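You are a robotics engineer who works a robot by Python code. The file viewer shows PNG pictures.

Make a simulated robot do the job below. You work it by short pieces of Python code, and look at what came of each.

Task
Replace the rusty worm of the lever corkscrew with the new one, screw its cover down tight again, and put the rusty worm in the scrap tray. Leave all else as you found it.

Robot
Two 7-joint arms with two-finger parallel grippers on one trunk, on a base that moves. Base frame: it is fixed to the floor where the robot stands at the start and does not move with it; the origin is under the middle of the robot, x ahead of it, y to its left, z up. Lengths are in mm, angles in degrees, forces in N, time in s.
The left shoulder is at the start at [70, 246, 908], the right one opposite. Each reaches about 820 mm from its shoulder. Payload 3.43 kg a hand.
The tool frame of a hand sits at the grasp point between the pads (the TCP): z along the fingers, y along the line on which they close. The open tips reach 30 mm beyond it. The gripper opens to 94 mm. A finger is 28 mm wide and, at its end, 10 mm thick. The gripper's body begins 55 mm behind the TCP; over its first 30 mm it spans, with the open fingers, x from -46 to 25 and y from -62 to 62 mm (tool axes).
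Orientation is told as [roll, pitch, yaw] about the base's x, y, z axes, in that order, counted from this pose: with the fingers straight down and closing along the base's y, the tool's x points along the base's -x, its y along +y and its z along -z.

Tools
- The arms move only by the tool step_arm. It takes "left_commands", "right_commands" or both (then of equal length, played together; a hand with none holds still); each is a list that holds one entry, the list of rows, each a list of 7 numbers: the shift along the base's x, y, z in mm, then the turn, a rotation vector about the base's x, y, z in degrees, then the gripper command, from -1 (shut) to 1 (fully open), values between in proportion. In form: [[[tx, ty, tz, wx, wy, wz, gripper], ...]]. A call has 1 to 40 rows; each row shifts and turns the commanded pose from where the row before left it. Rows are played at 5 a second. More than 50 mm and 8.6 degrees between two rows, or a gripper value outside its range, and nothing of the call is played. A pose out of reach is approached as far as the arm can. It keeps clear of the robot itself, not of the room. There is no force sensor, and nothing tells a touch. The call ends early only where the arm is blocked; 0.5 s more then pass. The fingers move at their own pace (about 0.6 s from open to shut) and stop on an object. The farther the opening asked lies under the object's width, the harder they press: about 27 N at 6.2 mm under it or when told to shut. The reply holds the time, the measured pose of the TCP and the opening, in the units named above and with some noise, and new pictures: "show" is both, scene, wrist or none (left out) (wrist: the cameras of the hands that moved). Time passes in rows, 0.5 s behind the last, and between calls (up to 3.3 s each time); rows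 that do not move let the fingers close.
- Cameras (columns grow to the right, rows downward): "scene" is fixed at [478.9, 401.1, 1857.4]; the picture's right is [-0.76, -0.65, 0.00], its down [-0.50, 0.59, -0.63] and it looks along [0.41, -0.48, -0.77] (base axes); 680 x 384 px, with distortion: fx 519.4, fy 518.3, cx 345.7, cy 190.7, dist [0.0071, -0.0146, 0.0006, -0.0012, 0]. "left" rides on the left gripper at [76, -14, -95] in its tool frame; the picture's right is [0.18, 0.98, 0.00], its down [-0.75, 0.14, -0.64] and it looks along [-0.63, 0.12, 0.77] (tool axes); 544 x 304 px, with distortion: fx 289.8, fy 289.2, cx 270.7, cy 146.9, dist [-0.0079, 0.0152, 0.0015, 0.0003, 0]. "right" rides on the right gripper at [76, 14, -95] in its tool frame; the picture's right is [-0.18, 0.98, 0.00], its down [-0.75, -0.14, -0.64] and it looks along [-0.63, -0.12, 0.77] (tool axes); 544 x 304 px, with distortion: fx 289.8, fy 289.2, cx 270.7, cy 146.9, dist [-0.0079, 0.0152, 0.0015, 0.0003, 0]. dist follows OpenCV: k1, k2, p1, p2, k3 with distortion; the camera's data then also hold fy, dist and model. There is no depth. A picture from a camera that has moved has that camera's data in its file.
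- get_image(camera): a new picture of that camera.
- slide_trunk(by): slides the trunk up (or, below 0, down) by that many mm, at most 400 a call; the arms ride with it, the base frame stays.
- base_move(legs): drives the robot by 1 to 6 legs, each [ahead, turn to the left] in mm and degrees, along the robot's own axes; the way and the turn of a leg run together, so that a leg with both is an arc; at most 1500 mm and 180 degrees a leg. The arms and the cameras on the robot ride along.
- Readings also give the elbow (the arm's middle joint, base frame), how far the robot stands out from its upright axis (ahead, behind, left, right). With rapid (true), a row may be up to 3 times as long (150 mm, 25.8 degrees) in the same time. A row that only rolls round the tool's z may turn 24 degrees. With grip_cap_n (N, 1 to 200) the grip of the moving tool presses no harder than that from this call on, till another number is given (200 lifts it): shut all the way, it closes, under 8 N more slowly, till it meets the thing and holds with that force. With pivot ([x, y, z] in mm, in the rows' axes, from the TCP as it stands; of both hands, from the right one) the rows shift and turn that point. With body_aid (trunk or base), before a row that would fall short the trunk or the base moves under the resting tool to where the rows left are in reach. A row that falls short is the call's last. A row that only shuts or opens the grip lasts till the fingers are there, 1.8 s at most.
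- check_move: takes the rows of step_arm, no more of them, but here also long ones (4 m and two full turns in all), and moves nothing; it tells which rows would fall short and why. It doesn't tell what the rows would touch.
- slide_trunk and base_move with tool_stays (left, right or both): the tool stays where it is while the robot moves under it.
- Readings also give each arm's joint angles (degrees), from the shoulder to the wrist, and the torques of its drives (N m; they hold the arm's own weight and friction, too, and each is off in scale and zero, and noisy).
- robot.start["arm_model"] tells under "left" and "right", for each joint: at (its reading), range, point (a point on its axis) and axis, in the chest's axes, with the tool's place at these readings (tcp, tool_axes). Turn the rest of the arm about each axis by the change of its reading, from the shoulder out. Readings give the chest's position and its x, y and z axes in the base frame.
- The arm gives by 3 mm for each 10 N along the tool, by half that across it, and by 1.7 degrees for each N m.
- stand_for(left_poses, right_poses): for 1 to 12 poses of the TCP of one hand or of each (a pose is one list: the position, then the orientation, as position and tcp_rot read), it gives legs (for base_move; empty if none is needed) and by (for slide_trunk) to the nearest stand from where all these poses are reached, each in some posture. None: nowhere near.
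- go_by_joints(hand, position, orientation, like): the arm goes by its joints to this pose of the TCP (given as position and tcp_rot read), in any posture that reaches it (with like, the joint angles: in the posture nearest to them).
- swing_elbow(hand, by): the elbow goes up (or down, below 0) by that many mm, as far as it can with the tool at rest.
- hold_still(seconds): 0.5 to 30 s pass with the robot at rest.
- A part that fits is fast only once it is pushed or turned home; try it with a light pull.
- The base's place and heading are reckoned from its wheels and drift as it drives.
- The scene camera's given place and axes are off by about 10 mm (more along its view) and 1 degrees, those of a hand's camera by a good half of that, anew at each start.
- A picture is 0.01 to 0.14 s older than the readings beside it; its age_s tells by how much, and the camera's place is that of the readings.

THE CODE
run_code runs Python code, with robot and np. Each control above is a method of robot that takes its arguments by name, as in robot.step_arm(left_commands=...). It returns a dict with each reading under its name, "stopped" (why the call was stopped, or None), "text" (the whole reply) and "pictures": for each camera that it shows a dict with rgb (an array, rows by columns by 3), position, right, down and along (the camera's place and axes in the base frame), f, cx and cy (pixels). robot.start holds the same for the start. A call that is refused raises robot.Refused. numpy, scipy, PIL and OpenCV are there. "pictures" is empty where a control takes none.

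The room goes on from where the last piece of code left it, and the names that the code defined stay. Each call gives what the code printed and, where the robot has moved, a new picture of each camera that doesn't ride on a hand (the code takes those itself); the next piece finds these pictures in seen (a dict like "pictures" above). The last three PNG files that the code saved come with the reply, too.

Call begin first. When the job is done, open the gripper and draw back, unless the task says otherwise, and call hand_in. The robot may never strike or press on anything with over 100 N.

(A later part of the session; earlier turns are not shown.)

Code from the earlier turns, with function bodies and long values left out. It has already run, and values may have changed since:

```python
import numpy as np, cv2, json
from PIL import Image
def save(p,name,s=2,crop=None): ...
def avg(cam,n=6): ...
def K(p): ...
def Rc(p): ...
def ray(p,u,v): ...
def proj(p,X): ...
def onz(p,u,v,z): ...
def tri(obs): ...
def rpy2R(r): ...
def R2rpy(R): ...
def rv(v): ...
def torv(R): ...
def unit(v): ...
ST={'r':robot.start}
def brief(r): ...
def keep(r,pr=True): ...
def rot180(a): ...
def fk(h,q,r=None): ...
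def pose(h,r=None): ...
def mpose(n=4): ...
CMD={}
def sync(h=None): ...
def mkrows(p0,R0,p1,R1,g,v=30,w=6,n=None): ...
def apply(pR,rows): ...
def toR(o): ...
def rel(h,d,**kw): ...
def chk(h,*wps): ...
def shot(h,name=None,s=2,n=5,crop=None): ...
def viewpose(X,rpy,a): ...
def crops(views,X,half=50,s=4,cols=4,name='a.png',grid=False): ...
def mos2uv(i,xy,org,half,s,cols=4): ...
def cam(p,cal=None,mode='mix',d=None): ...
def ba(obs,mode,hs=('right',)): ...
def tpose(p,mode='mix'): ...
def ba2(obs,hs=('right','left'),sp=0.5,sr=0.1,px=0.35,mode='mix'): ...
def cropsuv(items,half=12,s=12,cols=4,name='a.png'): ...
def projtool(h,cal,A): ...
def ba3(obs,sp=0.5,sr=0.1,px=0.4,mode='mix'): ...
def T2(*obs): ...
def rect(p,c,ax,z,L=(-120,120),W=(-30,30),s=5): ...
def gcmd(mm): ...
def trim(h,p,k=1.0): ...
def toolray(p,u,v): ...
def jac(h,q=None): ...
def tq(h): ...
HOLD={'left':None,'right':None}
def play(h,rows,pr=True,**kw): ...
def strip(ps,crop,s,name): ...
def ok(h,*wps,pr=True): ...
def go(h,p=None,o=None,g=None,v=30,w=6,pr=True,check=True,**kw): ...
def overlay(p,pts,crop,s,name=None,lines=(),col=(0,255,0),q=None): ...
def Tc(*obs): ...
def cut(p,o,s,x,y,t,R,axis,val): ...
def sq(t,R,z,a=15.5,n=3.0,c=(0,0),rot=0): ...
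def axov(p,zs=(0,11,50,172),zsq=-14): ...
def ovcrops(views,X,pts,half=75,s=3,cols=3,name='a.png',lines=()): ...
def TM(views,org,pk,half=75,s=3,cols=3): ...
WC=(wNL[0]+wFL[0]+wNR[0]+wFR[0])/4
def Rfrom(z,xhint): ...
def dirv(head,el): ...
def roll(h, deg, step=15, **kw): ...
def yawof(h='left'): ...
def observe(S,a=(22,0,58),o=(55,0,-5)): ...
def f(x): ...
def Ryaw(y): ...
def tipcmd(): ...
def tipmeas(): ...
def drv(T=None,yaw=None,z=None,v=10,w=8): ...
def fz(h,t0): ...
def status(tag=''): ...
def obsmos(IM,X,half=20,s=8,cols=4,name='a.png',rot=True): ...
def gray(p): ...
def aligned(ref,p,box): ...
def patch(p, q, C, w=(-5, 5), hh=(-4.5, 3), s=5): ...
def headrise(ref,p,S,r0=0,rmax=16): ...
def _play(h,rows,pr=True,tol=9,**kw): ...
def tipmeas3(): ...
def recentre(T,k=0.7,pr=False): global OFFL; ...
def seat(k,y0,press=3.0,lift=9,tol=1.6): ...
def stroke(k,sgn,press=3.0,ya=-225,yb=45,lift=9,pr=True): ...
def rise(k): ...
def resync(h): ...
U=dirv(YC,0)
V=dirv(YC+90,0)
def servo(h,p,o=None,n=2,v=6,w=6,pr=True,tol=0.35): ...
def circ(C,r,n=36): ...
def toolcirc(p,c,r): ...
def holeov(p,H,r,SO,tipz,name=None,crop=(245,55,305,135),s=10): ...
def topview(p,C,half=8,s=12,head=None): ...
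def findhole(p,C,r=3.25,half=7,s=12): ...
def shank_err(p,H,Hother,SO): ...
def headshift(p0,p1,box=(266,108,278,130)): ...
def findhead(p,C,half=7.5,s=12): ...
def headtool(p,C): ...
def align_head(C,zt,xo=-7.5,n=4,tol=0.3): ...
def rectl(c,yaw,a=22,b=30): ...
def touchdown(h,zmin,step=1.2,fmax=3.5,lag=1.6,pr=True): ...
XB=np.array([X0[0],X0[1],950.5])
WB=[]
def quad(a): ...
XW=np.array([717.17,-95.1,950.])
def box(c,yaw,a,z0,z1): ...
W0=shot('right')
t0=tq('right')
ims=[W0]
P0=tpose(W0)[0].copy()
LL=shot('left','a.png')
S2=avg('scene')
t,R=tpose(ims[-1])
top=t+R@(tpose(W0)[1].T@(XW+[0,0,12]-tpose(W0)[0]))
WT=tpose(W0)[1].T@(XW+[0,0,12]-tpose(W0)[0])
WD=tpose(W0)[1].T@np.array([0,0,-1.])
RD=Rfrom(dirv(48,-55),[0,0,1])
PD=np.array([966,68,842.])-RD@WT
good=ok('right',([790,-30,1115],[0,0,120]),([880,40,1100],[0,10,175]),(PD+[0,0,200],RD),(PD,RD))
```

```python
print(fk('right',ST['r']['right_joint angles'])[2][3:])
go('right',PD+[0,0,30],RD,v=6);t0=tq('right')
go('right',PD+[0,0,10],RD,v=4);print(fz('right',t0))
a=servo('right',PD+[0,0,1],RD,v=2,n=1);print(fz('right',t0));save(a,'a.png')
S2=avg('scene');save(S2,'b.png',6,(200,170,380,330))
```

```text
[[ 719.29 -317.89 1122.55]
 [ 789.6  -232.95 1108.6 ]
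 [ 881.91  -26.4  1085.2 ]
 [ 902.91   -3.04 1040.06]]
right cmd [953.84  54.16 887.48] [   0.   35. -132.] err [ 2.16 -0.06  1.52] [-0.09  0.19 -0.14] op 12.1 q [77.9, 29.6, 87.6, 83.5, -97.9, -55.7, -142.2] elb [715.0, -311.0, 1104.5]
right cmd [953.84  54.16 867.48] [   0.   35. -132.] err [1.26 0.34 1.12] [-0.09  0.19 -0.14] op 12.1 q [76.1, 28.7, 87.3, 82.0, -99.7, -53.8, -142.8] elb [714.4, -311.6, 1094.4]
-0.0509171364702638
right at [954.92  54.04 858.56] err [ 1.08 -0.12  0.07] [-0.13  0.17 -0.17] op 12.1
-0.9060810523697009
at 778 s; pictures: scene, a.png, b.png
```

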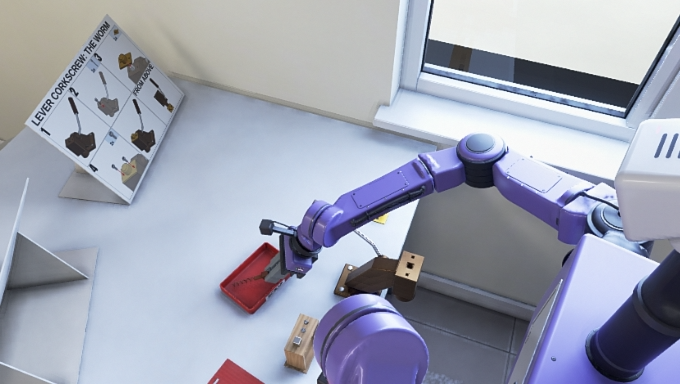

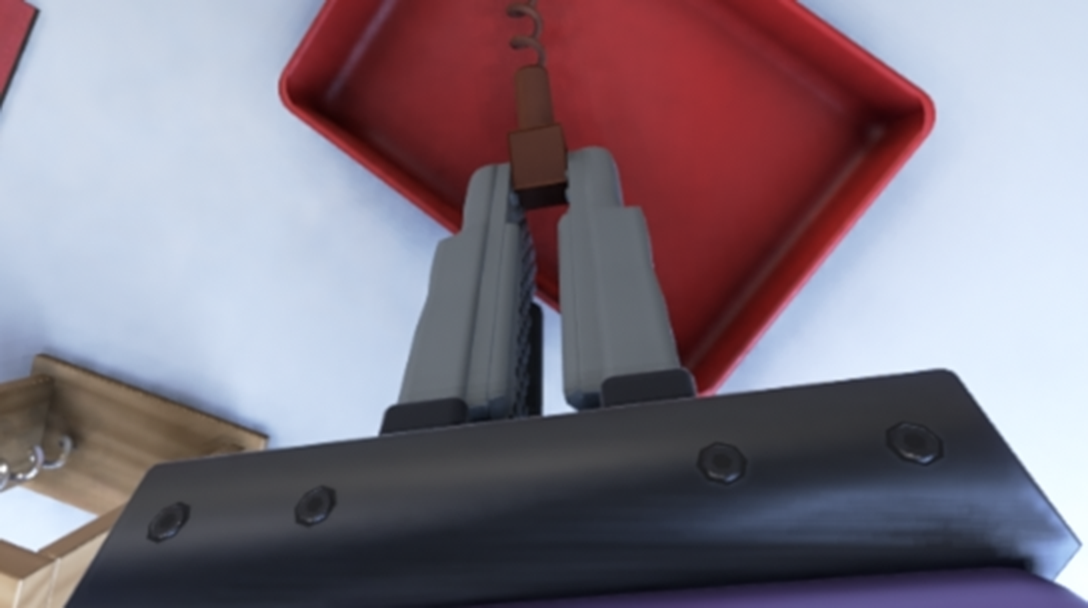

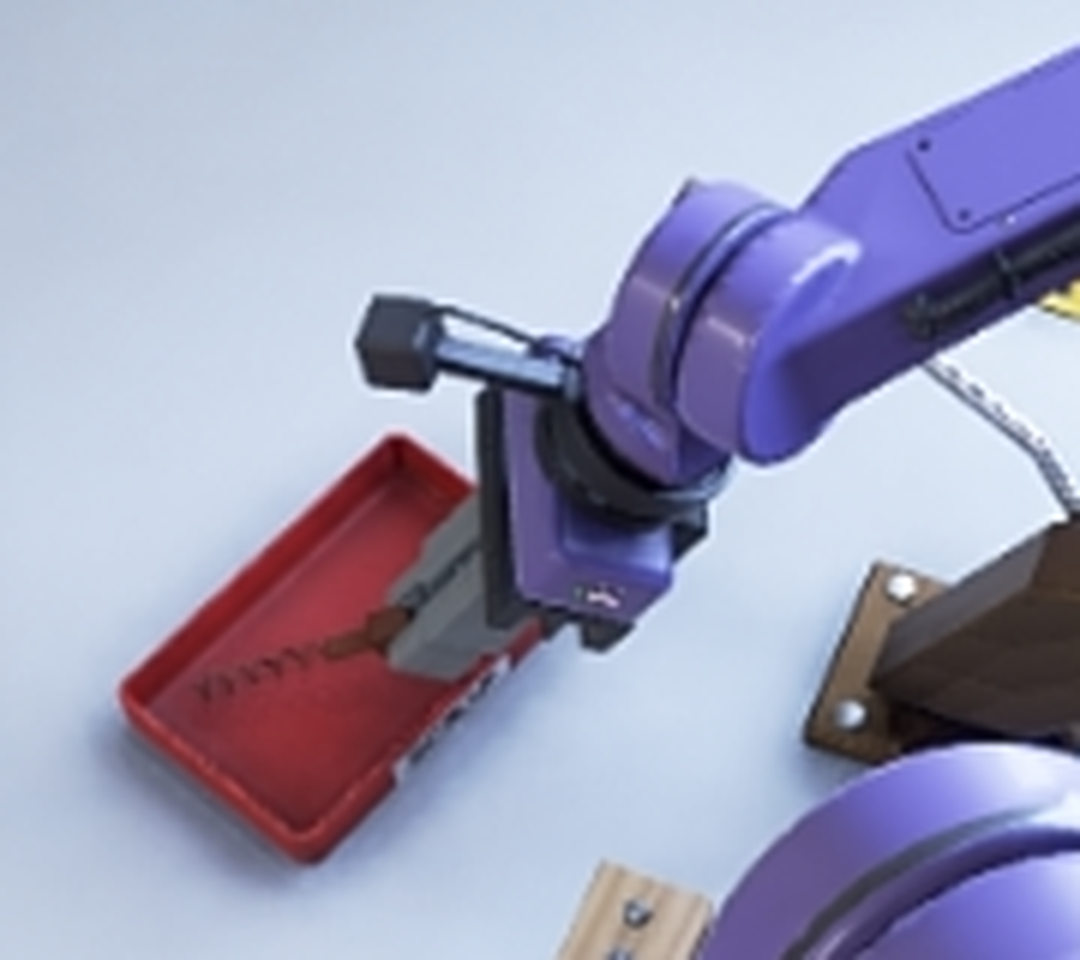

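```python
rel('right',[3,0,-2],v=2,pr=False)
HOLD['right']=None
play('right',[[0,0,0,0,0,0,gcmd(20)]]*3)
rel('right',[10,10,70],v=10)
a=shot('right','a.png')
rel('right',[-20,0,100],v=20)
go('right',[880,80,1060],[0,0,170],v=20,w=6)
go('right',[800,130,1020],[0,0,111],v=20,w=8)
b=shot('right','b.png')
```

```text
right cmd [956.84  54.16 856.48] [   0.   35. -132.] err [ 0.46  0.14 -0.88] [-0.09  0.19 -0.14] op 19.9 q [75.4, 28.0, 86.3, 80.3, -100.3, -51.9, -143.8] elb [715.1, -308.7, 1091.0]
right cmd [966.84  64.16 926.48] [   0.   35. -132.] err [-0.44 -0.96  1.22] [-0.09  0.19 -0.14] op 19.9 q [81.3, 27.6, 89.8, 81.3, -92.4, -60.2, -143.2] elb [720.0, -301.7, 1119.5]
right cmd [ 946.84   64.16 1026.48] [   0.   35. -132.] err [-0.54 -0.46 -0.08] [-0.09  0.19 -0.14] op 19.9 q [91.2, 30.0, 92.8, 88.1, -82.2, -71.6, -136.9] elb [722.9, -313.8, 1162.3]
right cmd [ 880.   80. 1060.] [ -0.  -0. 170.] err [ 1.2  0.4 -0.5] [ 0.03  0.2  -0.1 ] op 19.9 q [107.6, 9.5, 79.0, 66.9, -35.7, -109.2, -69.1] elb [717.3, -214.8, 1243.0]
right cmd [ 800.  130. 1020.] [ -0.  -0. 111.] err [ 0.5 -0.6 -0.4] [0.34 0.24 0.1 ] op 19.9 q [116.7, 2.5, 65.8, 79.0, -31.8, -89.4, -8.4] elb [701.5, -184.4, 1280.6]
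at 789 s; pictures: scene, a.png, b.png
```

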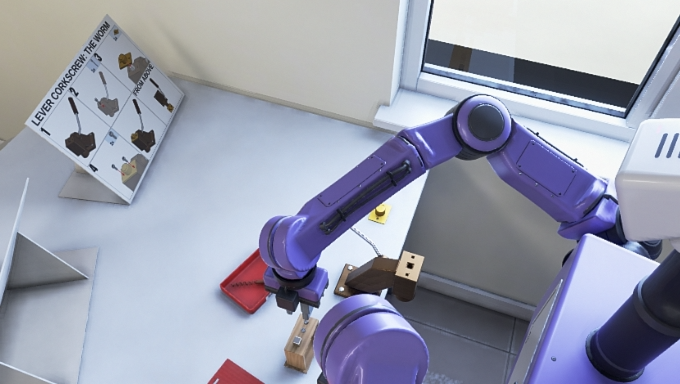

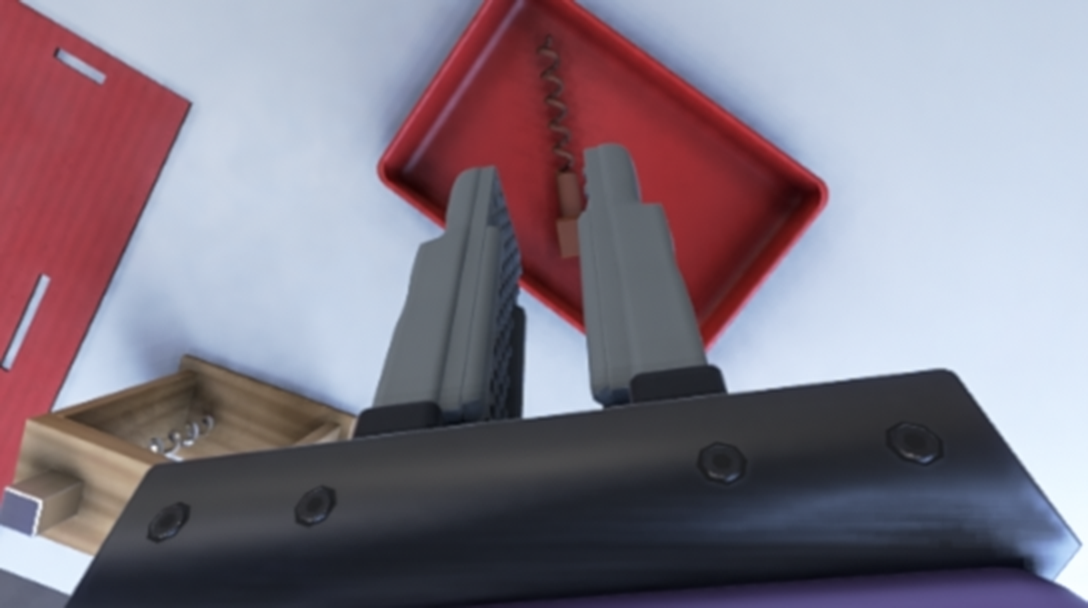

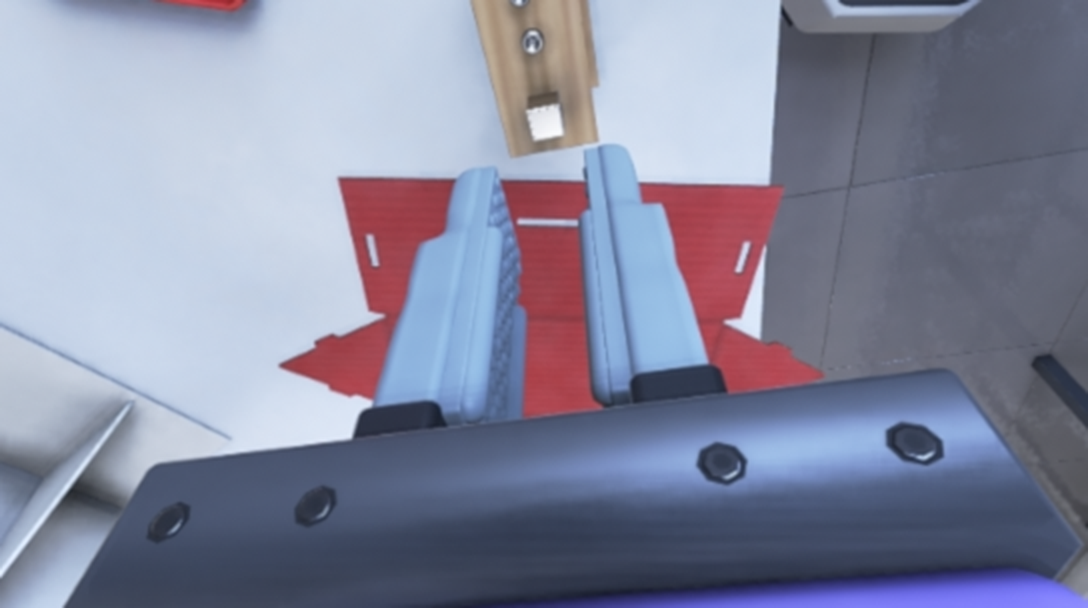

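```python
go('right',[760,-20,1050],[0,0,111],v=25,g=gcmd(60))
WE=[]
for o,a in [([0,0,111],[0,0,58]),([0,25,111],[15,0,55]),([0,25,21],[15,0,55]),([0,0,21],[0,0,55])]:
    p,R=viewpose(XB,o,a)
    go('right',p,R,w=8)
    WE.append(shot('right',n=8)); trim('right',WE[-1],0.3)
def boost(im,g=0.55): return (255*(im/255.)**g).astype(np.uint8)
Image.fromarray(np.vstack([np.hstack([boost(topview(p,XW,28,12)[0]) for p in WE[i:i+2]]) for i in [0,2]])).save('a.png')
```

```text
right cmd [ 760.  -20. 1050.] [ -0.   0. 111.] err [-0.8  0.1  1.3] [0.37 0.14 0.1 ] op 60.0 q [129.3, 32.2, 62.7, 112.8, -34.3, -89.0, -6.3] elb [668.6, -335.2, 1312.5]
right cmd [ 716.9  -95.3 1008.5] [ -0.   0. 111.] err [-1.   0.1  1.1] [0.41 0.05 0.1 ] op 60.0 q [131.1, 48.8, 56.8, 130.9, -44.4, -87.1, -4.3] elb [640.5, -412.2, 1285.2]
right cmd [703.7  -60.91 994.01] [ -0.  25. 111.] err [-0.4   0.01  0.19] [ 0.04 -0.37  0.07] op 60.0 q [134.1, 17.8, 54.9, 124.0, -39.0, -95.1, 14.0] elb [663.2, -267.2, 1346.0]
right cmd [751.29 -82.1  994.01] [ 0. 25. 21.] err [ 0.21 -0.4   0.09] [ 0.16 -0.15 -0.04] op 60.0 q [137.4, 18.1, 34.1, 104.4, -3.9, -88.8, 55.8] elb [656.6, -280.1, 1347.1]
right cmd [ 716.9  -95.3 1005.5] [ 0.  0. 21.] err [ 1.2 -0.3 -0.4] [ 0.5   0.09 -0.1 ] op 60.0 q [156.5, 26.7, 30.7, 130.7, -30.1, -58.7, 60.1] elb [585.7, -337.2, 1389.5]
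at 798 s; pictures: scene, a.png
```

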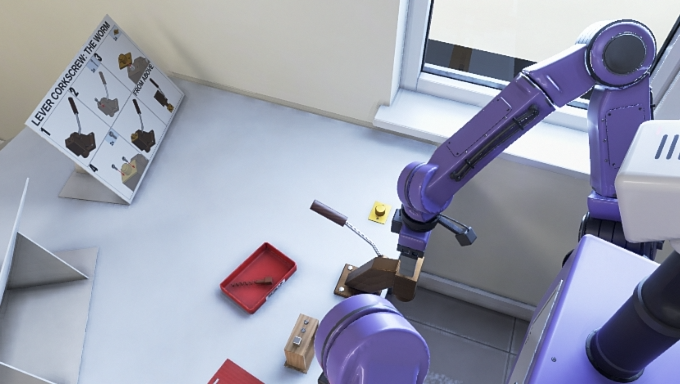

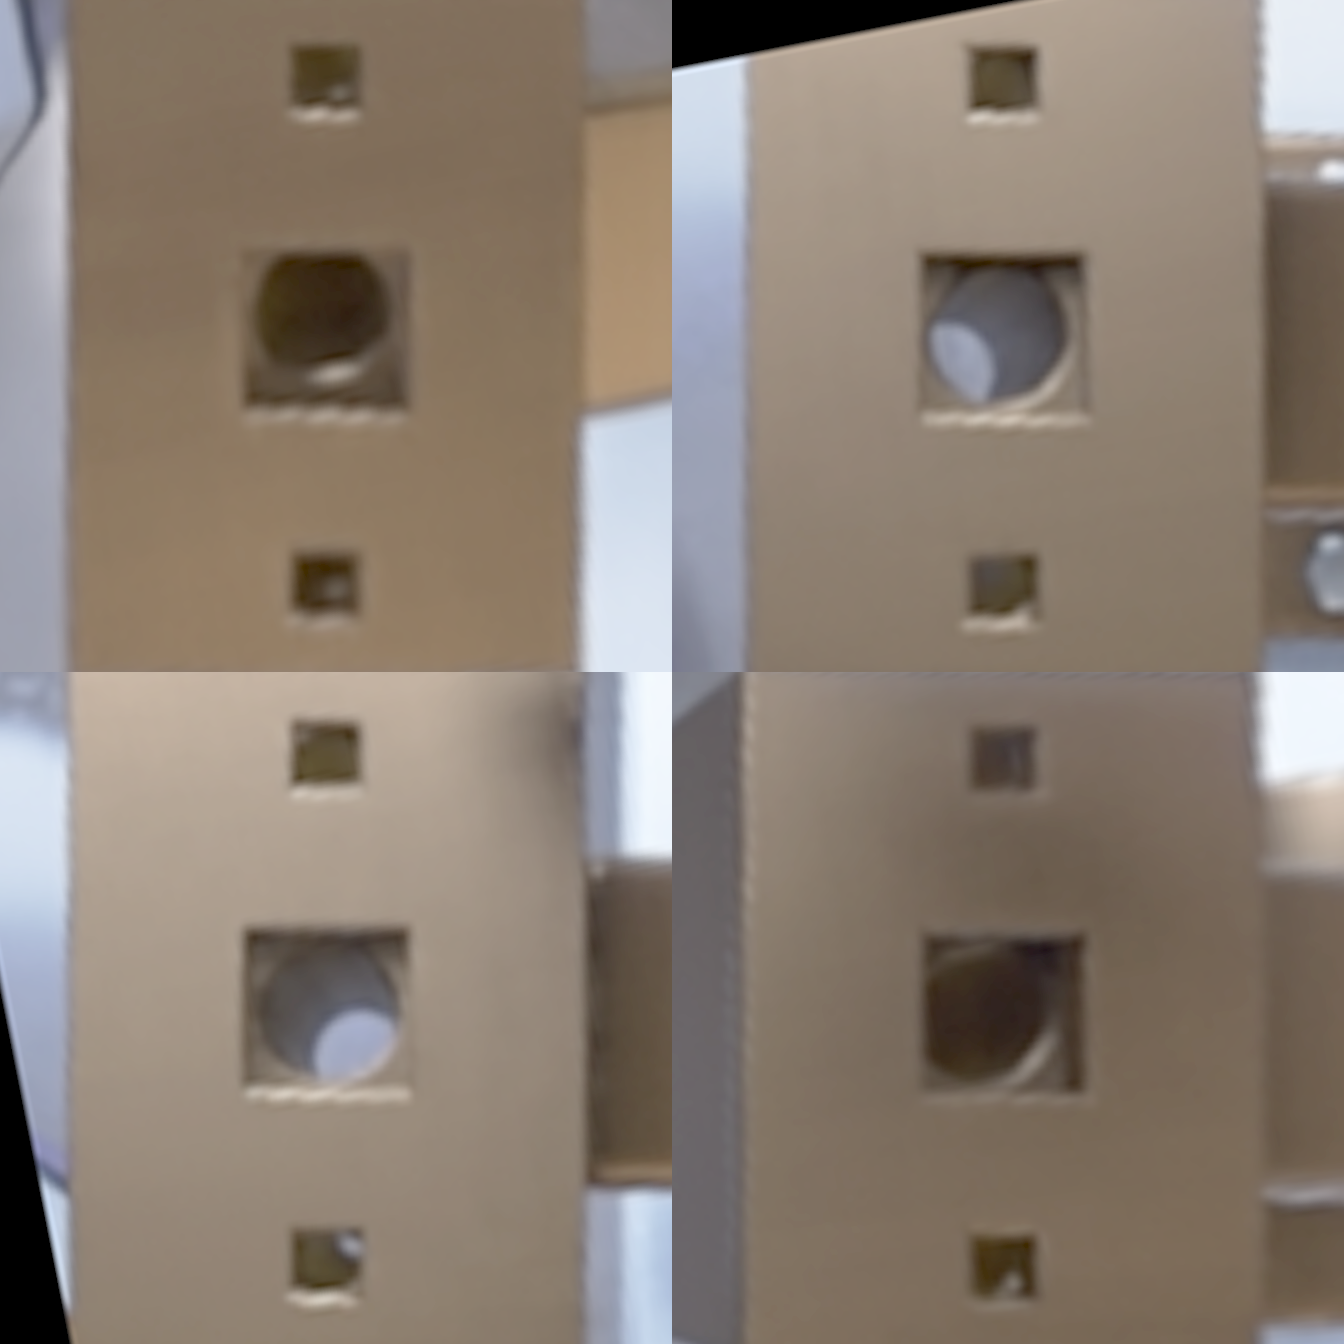

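```python
XW=np.array([716.8,-95.1,950.])
go('right',[730,-80,1045],[0,0,40],v=20,g=gcmd(26))
go('right',[WC[0],WC[1],1020],[0,0,110.6],v=25,w=8)
a=servo('right',[WC[0],WC[1],940],[0,0,110.6],v=12)
b=servo('right',[WC[0],WC[1],916],[0,0,110.6],v=4)
Image.fromarray(np.hstack([overlay(p,[],(215,30,335,160),6,lines=box(WC,20.6,6.5,879.2,895.2)) for p in [a,b]])).save('a.png')
```

```text
right cmd [ 730.  -80. 1045.] [ 0.  0. 40.] err [ 0.4 -0.7  1.1] [-0.01 -0.14  0.2 ] op 30.3 q [154.9, 30.2, 38.0, 125.5, -26.3, -70.6, 46.1] elb [590.0, -346.0, 1384.0]
right cmd [ 796.99  149.09 1020.  ] [  0.    0.  110.6] err [-1.59  0.31 -2.  ] [-0.32 -0.01  0.1 ] op 26.4 q [118.2, -2.4, 63.6, 74.8, -28.3, -88.6, -9.4] elb [692.0, -160.4, 1278.8]
right at [797.72 149.19 940.  ] err [ 0.74  0.1  -0.  ] [ 0.22  0.27 -0.09] op 26.4
right at [796.64 148.88 915.77] err [-0.34 -0.21 -0.23] [-0.19 -0.08 -0.03] op 26.4
at 808 s; pictures: scene, a.png
```

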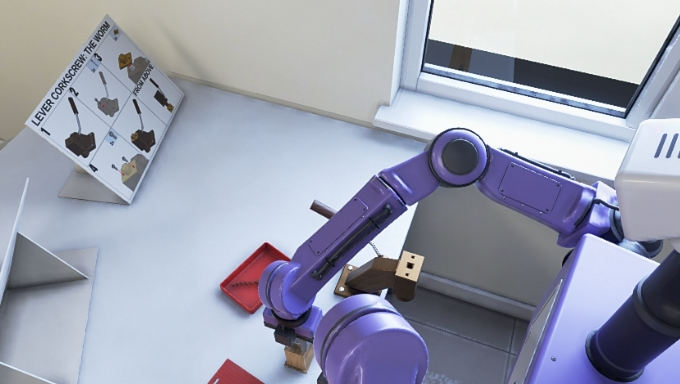

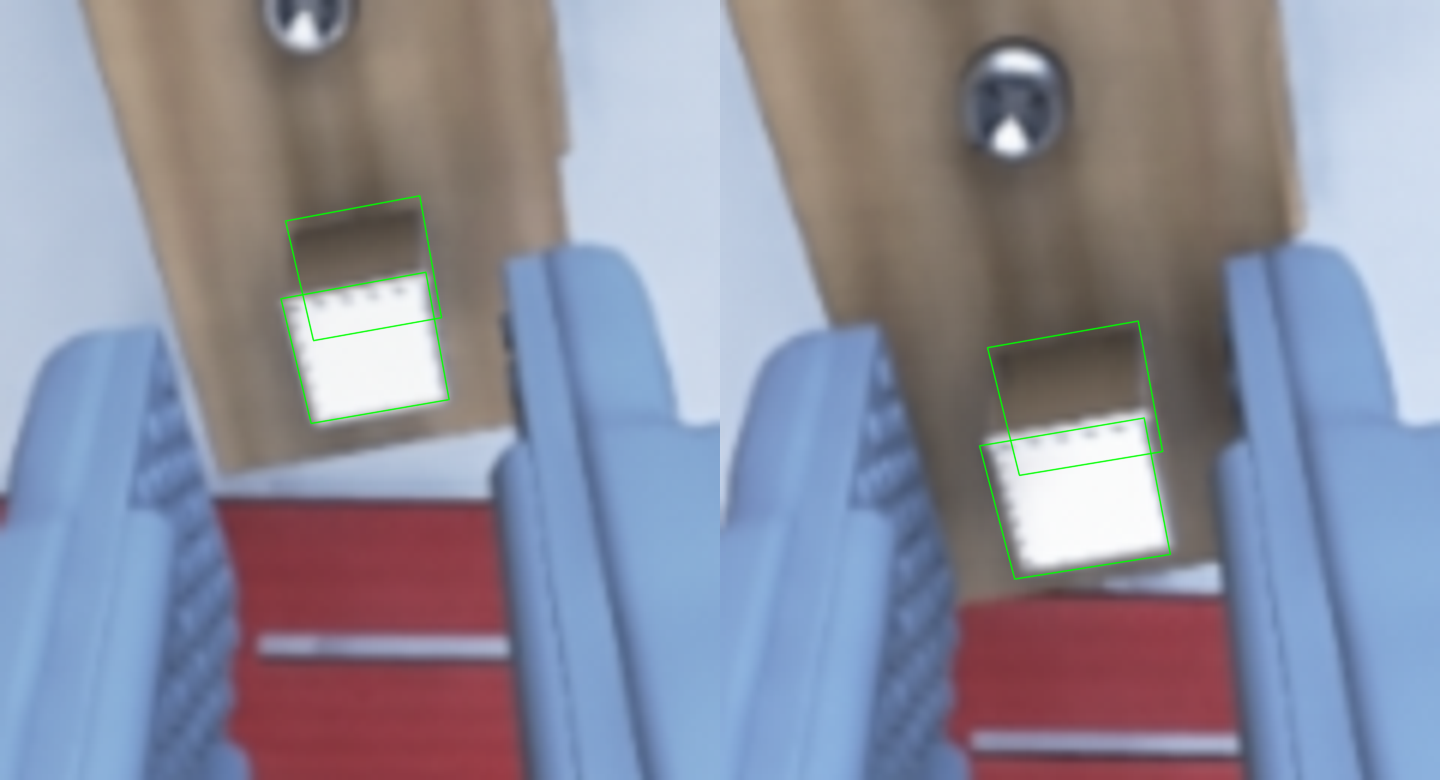

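```python
play('right',[[0,0,0,0,0,0,-1]]*3,grip_cap_n=22)
keep(robot.hold_still(seconds=0.5),False)
N0=shot('right');print(ST['r']['right_opening'],tpose(N0)[0]);t0=tq('right')
assert 10<ST['r']['right_opening']<15
HOLD['right']=ST['r']['right_opening'];ims=[N0];P0=np.array([WC[0],WC[1],tpose(N0)[0][2]])
for d in [3,5,10,12,15,15,15,20]:
    e=P0-tpose(ims[-1])[0]
    rel('right',[e[0]*.4,e[1]*.4,d],v=2.5,pr=False);ims.append(shot('right'));print(round(fz('right',t0),1),tpose(ims[-1])[0]-P0)
    if fz('right',t0)<-6: break
strip(ims[1:],(240,0,300,130),3,'a.png');NUP=ims
```

```text
right cmd [796.99 149.09 916.  ] [  0.   -0.  110.6] err [2.11 0.71 2.1 ] [-0.06 -0.13  0.  ] op 12.0 q [108.0, -4.5, 58.4, 74.6, -39.8, -77.0, -11.3] elb [705.6, -147.4, 1234.7]
12.0 [797.69 149.47 916.93]
-0.6 [ 0.   -0.23  2.79]
-0.9 [0.13 0.04 7.13]
-0.4 [ 1.31 -0.5  17.75]
-0.9 [-0.18  0.22 30.16]
-0.5 [-1.03  0.38 44.67]
-0.7 [ 1.07 -0.33 59.23]
-1.0 [ 0.22  0.78 74.68]
-0.3 [ 0.45  0.22 93.62]
at 822 s; pictures: scene, a.png
```

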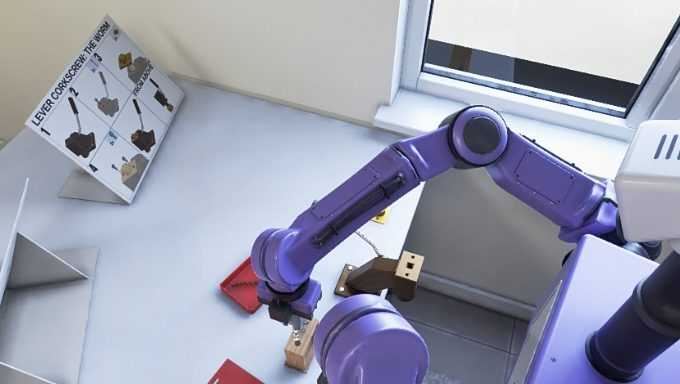

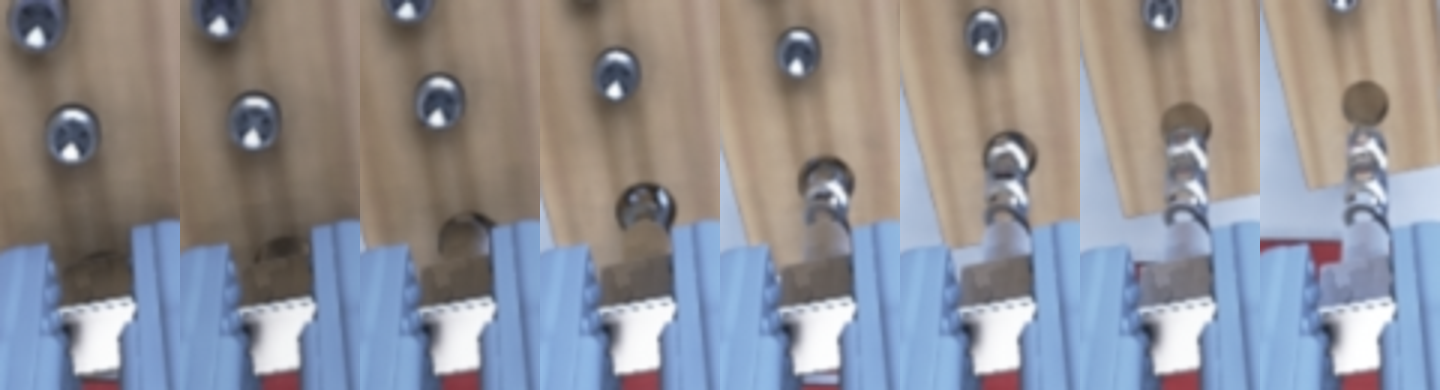

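```python
rel('right',[0,0,85],v=12)
go('right',[XW[0],XW[1],1090],[0,0,21],v=15,w=6)
resync('left')
go('left',[610,110,1170],[0,-15,-35],v=20)
a=servo('right',[XW[0],XW[1],1085],[0,0,21],n=1);LA=shot('left',n=8)
b=servo('right',[XW[0],XW[1],1085],[0,0,111],n=1);LB=shot('left',n=8)
def wormline(p): 
    t,R=tpose(p);return [t+R@[0,0,z] for z in np.arange(21,125,10)]
u,v=proj(cam(LA),XW+[0,0,60])[0];c=(int(u)-40,int(v)-65,int(u)+40,int(v)+60)
Image.fromarray(np.hstack([overlay(LA,wormline(a)+[XW],c,8),overlay(LB,wormline(b)+[XW],c,8)])).save('a.png')
overlay(b,wormline(b)+[XW],(240,15,300,125),9,'b.png');
```

```text
right cmd [ 796.09  148.79 1096.  ] [  0.   -0.  110.6] err [1.41 0.81 1.4 ] [-0.06 -0.13  0.1 ] op 12.0 q [124.1, -2.1, 67.2, 70.4, -19.5, -98.9, -7.7] elb [673.3, -160.1, 1312.3]
right cmd [ 716.8  -95.1 1090. ] [-0. -0. 21.] err [ 2.5  1.5 -0.1] [-0.24 -0.2  -0.  ] op 12.0 q [159.8, 36.1, 41.0, 126.0, -20.5, -81.5, 68.6] elb [573.2, -377.6, 1380.7]
left cmd [ 610.  110. 1170.] [  0. -15. -35.] err [-1.4  0.9 -0.5] [0.11 0.16 0.3 ] op 30.2 q [127.8, 46.7, 97.1, 132.7, -25.2, -104.0, 77.9] elb [490.6, 458.5, 1297.2]
right at [ 716.84  -94.54 1084.99] err [ 0.04  0.56 -0.01] [ 0.07 -0.03  0.11] op 12.0
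right at [ 716.77  -93.68 1085.59] err [-0.03  1.42  0.59] [-0.15 -0.08 -0.05] op 12.0
at 835 s; pictures: scene, a.png, b.png
```

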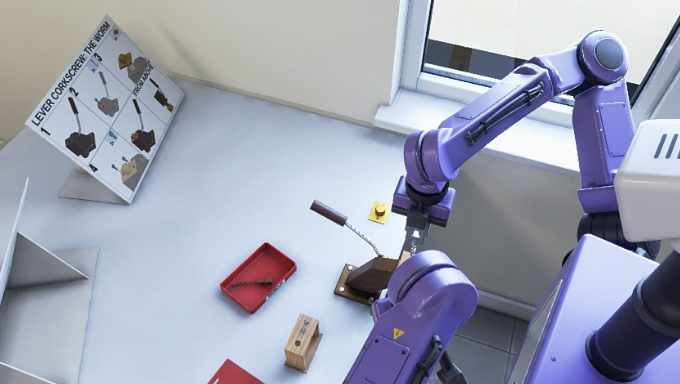

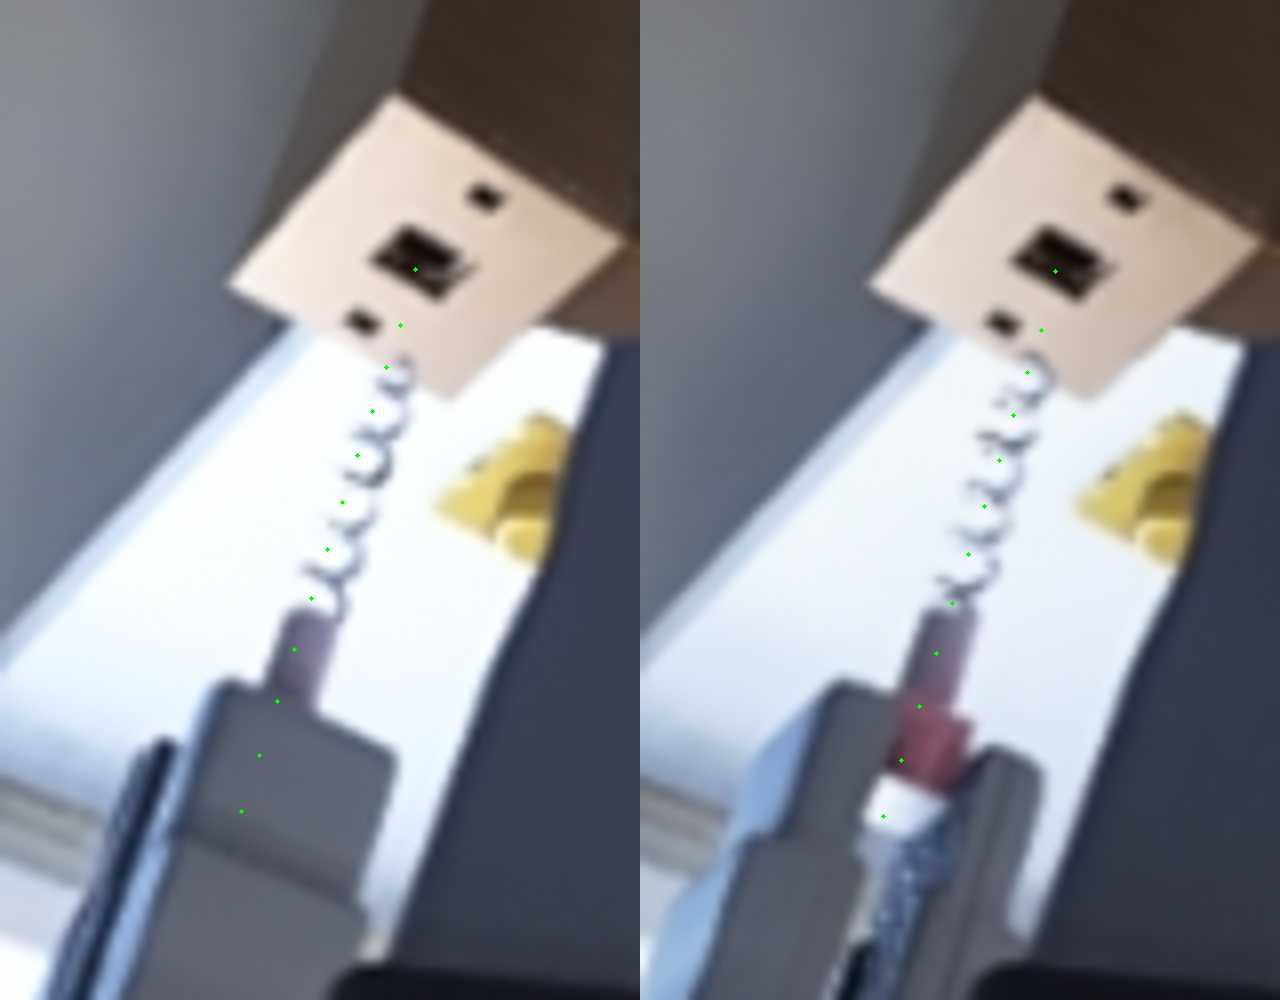

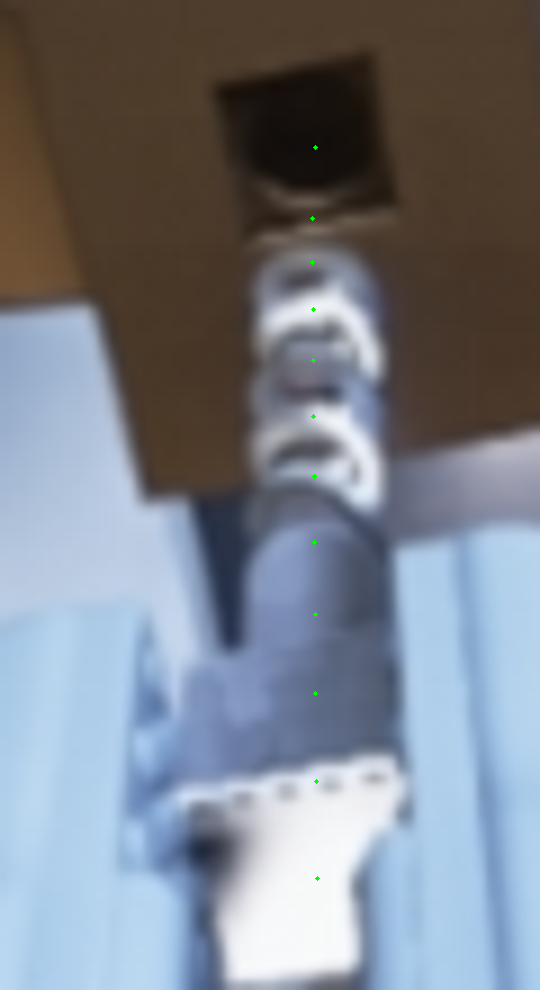

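```python
RW=Ryaw(111);PW=XW+0.5*RW[:,0]
b=servo('right',[PW[0],PW[1],1068],RW,v=4,n=2);t0=tq('right');ims=[b];Lims=[shot('left',n=3)]
def wshift(p0,p1): return headshift(p0,p1,(262,95,284,115))
for i in range(8):
    e=PW-tpose(ims[-1])[0]
    rel('right',[e[0]*.4,e[1]*.4,-2.5],pr=False);p=shot('right',n=3);ims.append(p);Lims.append(shot('left',n=3));F=fz('right',t0);z=tpose(p)[0][2]
    print('cmd %.1f z %.1f F %.1f'%(CMD['right'][0][2],z,F),(tpose(p)[0]-PW)[:2],wshift(b,p))
    if F>3.5 or z-CMD['right'][0][2]>2.5: break
strip(ims,(252,20,290,115),4,'a.png')
u,v=proj(cam(LA),XW+[0,0,25])[0];strip(Lims[::2],(int(u)-25,int(v)-35,int(u)+25,int(v)+55),5,'b.png')
```

```text
right at [ 716.81  -94.56 1067.9 ] err [-0.17  1.01 -0.1 ] [ 0.19  0.19 -0.08] op 12.0
cmd 1065.5 z 1065.1 F -0.1 [-0.63 -1.12] (0.0, 0.0, 1.0)
cmd 1063.0 z 1062.7 F 0.9 [-0.04 -0.02] (0.0, 0.0, 1.0)
cmd 1060.5 z 1060.6 F 0.2 [ 0.6  -0.01] (0.0, 0.0, 1.0)
cmd 1058.0 z 1057.9 F 0.3 [ 0.21 -0.19] (0.0, 0.0, 1.0)
cmd 1055.5 z 1055.4 F 0.8 [ 0.71 -0.3 ] (0.0, 0.0, 1.0)
cmd 1053.0 z 1053.6 F 0.6 [0.11 0.68] (0.0, 0.0, 1.0)
cmd 1050.5 z 1051.5 F 0.8 [ 0.37 -0.91] (0.0, 0.0, 1.0)
cmd 1048.0 z 1049.0 F 0.7 [-0.19  0.68] (0.0, 0.0, 1.0)
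at 842 s; pictures: scene, a.png, b.png
```

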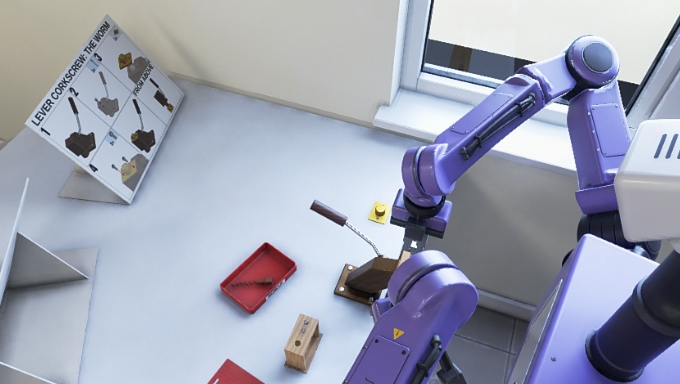

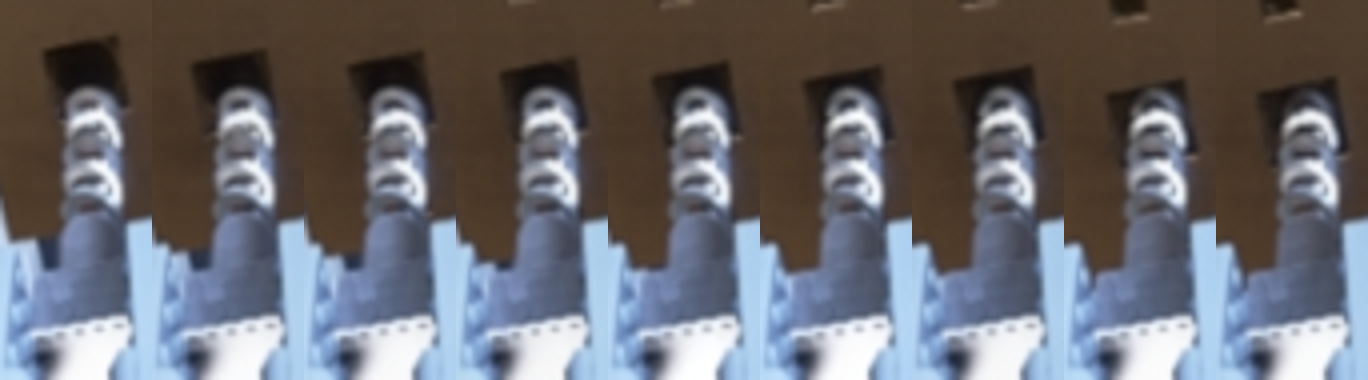

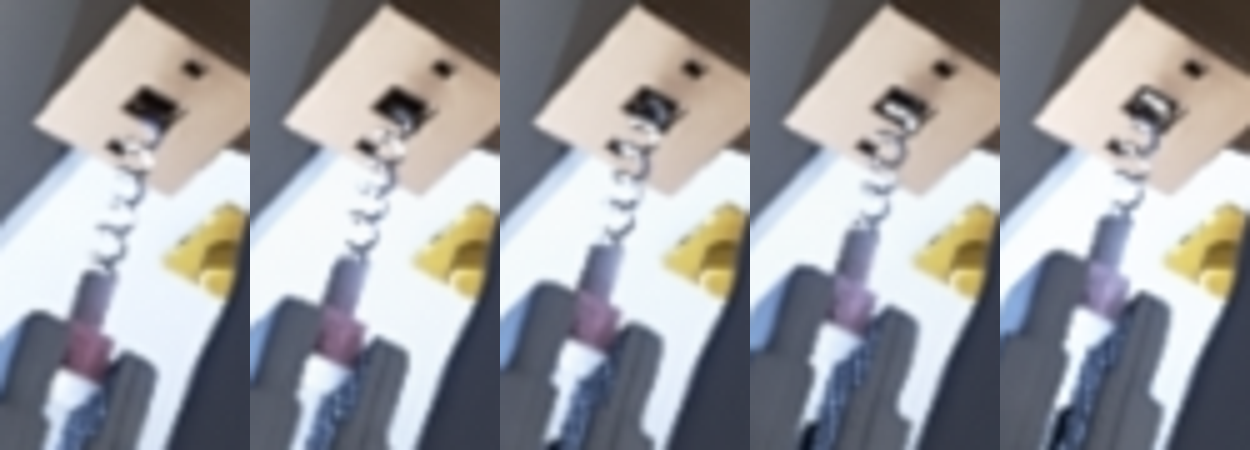

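```python
PW=XW+0.3*RW[:,0]+0.4*U;ims=[ims[-1]]
while CMD['right'][0][2]>990.5:
    e=PW-tpose(ims[-1])[0];st=min(4,CMD['right'][0][2]-990)
    rel('right',[e[0]*.4,e[1]*.4,-st],v=2,pr=False);p=shot('right',n=3);ims.append(p);F=fz('right',t0);z=tpose(p)[0][2]
    print('cmd %.1f z %.1f F %.1f'%(CMD['right'][0][2],z,F),(tpose(p)[0]-PW)[:2],wshift(b,p))
    if F>4 or z-CMD['right'][0][2]>3: break
def bs(p,g=0.6): q=dict(p);q['rgb']=boost(p['rgb'],g);return q
strip([bs(p) for p in ims[-4:]],(248,50,292,120),8,'a.png')
```

```text
cmd 1044.0 z 1044.2 F 0.8 [ 0.96 -0.09] (0.0, 0.0, 1.0)
cmd 1040.0 z 1040.8 F 1.3 [ 0.72 -0.57] (0.0, 0.0, 0.99)
cmd 1036.0 z 1037.0 F 0.4 [0.22 0.18] (0.0, 0.0, 0.99)
cmd 1032.0 z 1032.9 F 0.7 [-1.13  0.84] (0.0, 0.0, 0.99)
cmd 1028.0 z 1028.6 F 0.1 [ 0.33 -0.36] (0.0, 0.0, 0.99)
cmd 1024.0 z 1024.4 F 0.3 [-0.2   0.31] (0.0, 0.0, 0.99)
cmd 1020.0 z 1020.8 F 1.2 [-0.85 -0.6 ] (0.0, 0.0, 0.98)
cmd 1016.0 z 1017.4 F -0.5 [ 0.03 -0.47] (-0.20000000000000018, 0.20000000000000018, 0.98)
cmd 1012.0 z 1012.7 F 0.1 [0.77 1.04] (-0.20000000000000018, 0.20000000000000018, 0.97)
cmd 1008.0 z 1008.5 F 0.2 [-0.01  0.26] (-0.20000000000000018, 0.20000000000000018, 0.97)
cmd 1004.0 z 1005.5 F 0.3 [-0.28  1.45] (-0.20000000000000018, 0.20000000000000018, 0.96)
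cmd 1000.0 z 1001.6 F 1.2 [-0.81 -1.38] (-0.20000000000000018, 0.20000000000000018, 0.96)
cmd 996.0 z 997.1 F 0.1 [-0.09 -0.76] (-0.20000000000000018, 0.20000000000000018, 0.96)
cmd 992.0 z 993.6 F 0.0 [-0.55  0.65] (-0.20000000000000018, 0.20000000000000018, 0.96)
cmd 990.0 z 991.4 F -0.8 [-1.03 -0.7 ] (-0.20000000000000018, 0.20000000000000018, 0.96)
at 856 s; pictures: scene, a.png
```

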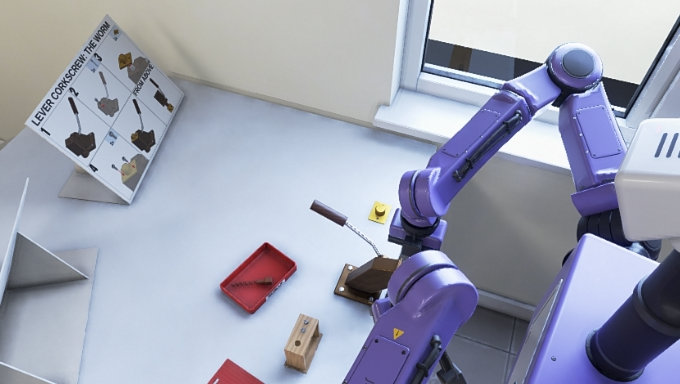

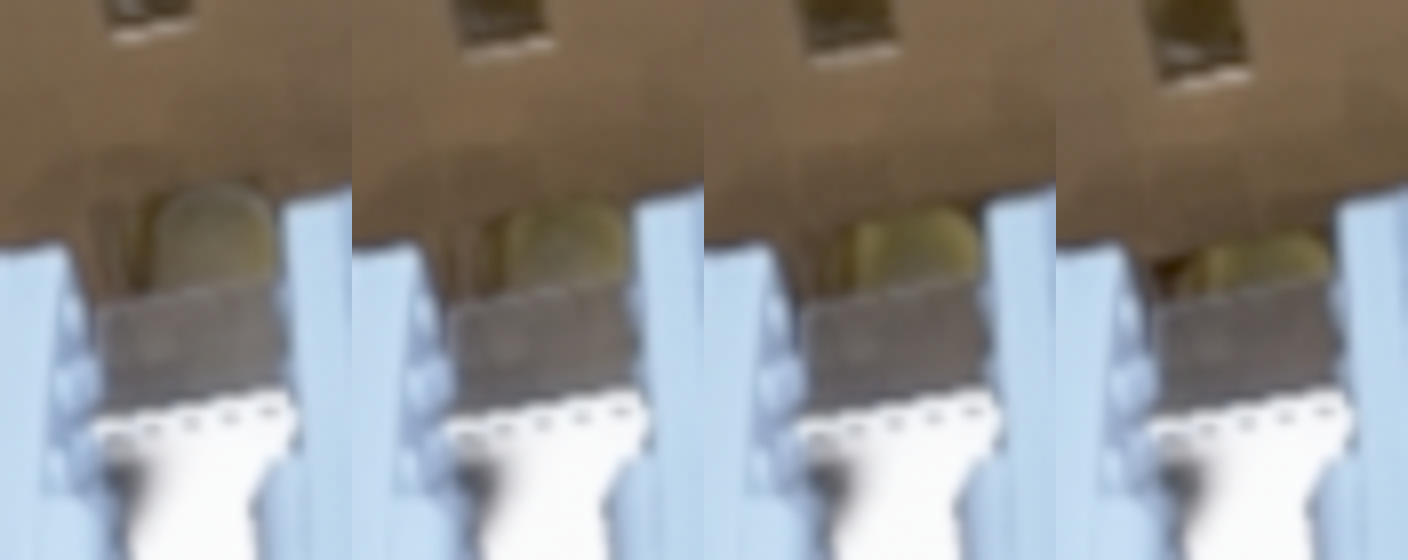

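```python
def findsq(p,C,a=2.9,half=7,s=12):
    im,X=topview(p,C,half,s);g=im[...,0].astype(np.float32)
    n=int((a+1.3)*s);yy,xx=np.mgrid[-n:n+1,-n:n+1];rr=np.maximum(abs(xx),abs(yy))/s
    A=(rr>a)&(rr<a+1.2);B_=(rr<a)&(rr>a-1.2);k=A/A.sum()-B_/B_.sum()
    m=cv2.filter2D(g,-1,k.astype(np.float32));m[:n]=-1e3;m[-n:]=-1e3;m[:,:n]=-1e3;m[:,-n:]=-1e3
    i,j=np.unravel_index(m.argmax(),m.shape);return X[i,j],m.max()
HR=XW-21.2*V;HL=XW+21.2*V
for p in WE: print(findsq(p,HR)[0]-HR,findsq(p,HL)[0]-HL)
p=ims[-1];t,R=tpose(p)
print('top near edge',cut(p,(248,50),8,1250-1056,404,t,R,2,21.0),'bottom near edge',cut(p,(248,50),8,1250-1056,291,t,R,2,36.0))
def sock_err(p,xw):
    t,R=tpose(p);return findsq(p,HR)[0]+21.2*V-(t+R@np.array([xw,0,36.]))
for p in ims[-4:]: print(sock_err(p,0))
```

```text
[-0.17 -0.83  0.  ] [-0.14 -0.9   0.  ]
[ 0.13 -0.44  0.  ] [ 0.24 -0.75  0.  ]
[-0.35 -0.36  0.  ] [-0.23 -0.67  0.  ]
[-0.19  0.15  0.  ] [-0.14  0.26  0.  ]
top near edge [ 6.82 -0.09 21.  ] bottom near edge [ 6.18 -0.28 36.  ]
[  0.56   0.99 -15.64]
[  0.43   0.42 -11.05]
[ 0.8  -0.59 -7.57]
[ 0.65  0.07 -5.42]
at 856 s; pictures: none, as the robot has not moved
```

```python
t0=tq('right');ims=[ims[-1]];e=sock_err(ims[-1],0)
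for i in range(9):
    k=0.6 if tpose(ims[-1])[0][2]>986.5 else 0.2
    rel('right',[e[0]*k,e[1]*k,-1.4],pr=False);p=shot('right',n=3);ims.append(p);F=fz('right',t0);z=tpose(p)[0][2];e=sock_err(p,0)
    print('cmd %.1f z %.1f F %.1f'%(CMD['right'][0][2],z,F),e,wshift(ims[0],p))
    if F>4 or z<981: break
strip([bs(p) for p in ims[-5:]],(248,50,292,120),6,'a.png')
```

```text
cmd 988.6 z 990.9 F 1.2 [ 0.49  0.64 -4.9 ] (0.0, 0.0, 1.0)
cmd 987.2 z 988.9 F 0.8 [-0.32 -0.39 -2.88] (0.0, 0.0, 1.0)
cmd 985.8 z 988.0 F 1.0 [-0.41 -0.24 -1.97] (0.0, 0.0, 1.0)
cmd 984.4 z 986.3 F 1.1 [-0.57 -0.42 -0.27] (0.0, 0.0, 1.0)
cmd 983.0 z 984.3 F 0.7 [-0.39 -0.37  1.69] (0.0, 0.0, 1.0)
cmd 981.6 z 983.3 F 0.9 [-0.37 -0.39  2.7 ] (0.0, 0.0, 1.0)
cmd 980.2 z 982.7 F 0.5 [-0.44 -0.28  3.26] (0.0, 0.0, 1.0)
cmd 978.8 z 982.4 F 5.9 [-0.33 -0.39  3.65] (0.0, 0.0, 1.0)
at 860 s; pictures: scene, a.png
```

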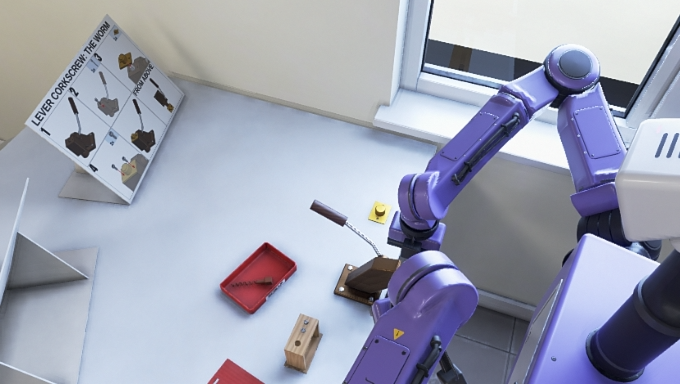

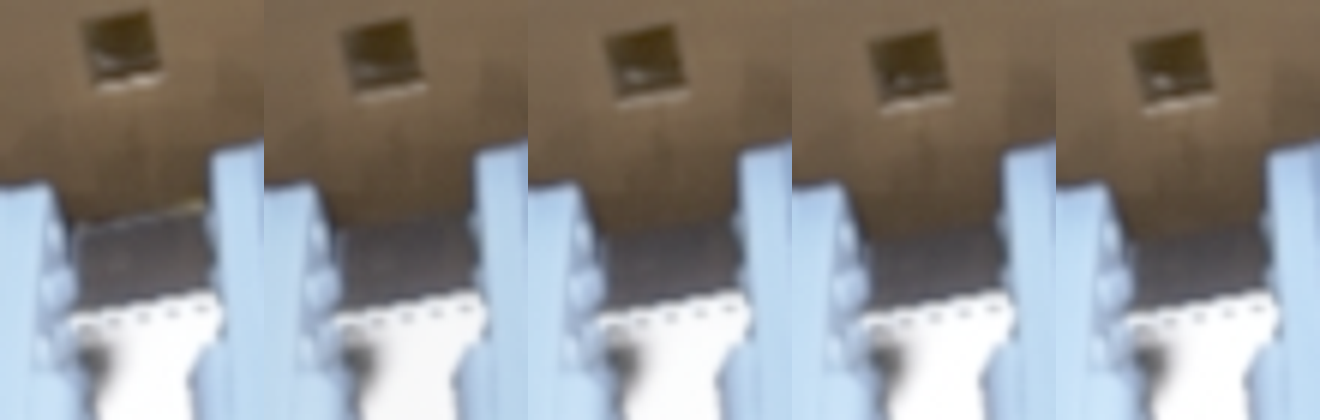

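```python
rel('right',[0,0,-2],pr=False);p=shot('right',n=2);print(tpose(p)[0],fz('right',t0),wshift(ims[0],p))
rel('right',[0,0,3.5],pr=False)
HOLD['right']=None
play('right',[[0,0,0,0,0,0,gcmd(30)]]*2)
resync('right')
rel('right',[0,0,25],v=6)
go('right',g=gcmd(60))
WN=[]
for o,a in [([0,0,111],[0,0,58]),([0,0,21],[0,0,55])]:
    p,R=viewpose(XB,o,a)
    WN.append(servo('right',p,R,w=8,n=1))
ovcrops([WB[2],WN[0],WB[1],WN[1]],XB,[],half=60,s=5,cols=2,lines=[box(XW,21,6.5,950,961.4)[1]]);
```

```text
[717.27 -95.44 982.35] 11.579937482586953 (0.0, 0.0, 1.0)
right cmd [716.96 -95.81 980.3 ] [  0.  -0. 111.] err [0.14 0.71 1.6 ] [-0.06 -0.13  0.4 ] op 30.3 q [125.4, 48.8, 57.2, 131.4, -50.9, -85.8, -2.8] elb [651.9, -412.0, 1270.2]
right cmd [ 716.9   -95.62 1007.39] [ -0.1    0.2  111.37] err [ 2.    0.22 -0.39] [0.09 0.04 0.03] op 30.3 q [128.5, 49.3, 59.1, 130.6, -45.2, -89.3, -3.0] elb [643.6, -410.2, 1274.0]
right cmd [ 716.9   -95.62 1007.39] [ -0.1    0.2  111.37] err [-0.    0.12 -0.99] [0.09 0.04 0.03] op 59.9 q [128.6, 49.3, 59.1, 130.8, -45.2, -89.2, -2.9] elb [646.4, -412.9, 1274.3]
right at [ 718.02  -94.84 1008.51] err [1.12 0.46 0.01] [ 0.21  0.21 -0.09] op 59.9
right at [ 716.76  -94.69 1006.2 ] err [-0.14  0.61  0.7 ] [ 0.01 -0.07 -0.06] op 59.9
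at 867 s; pictures: scene, a.png
```

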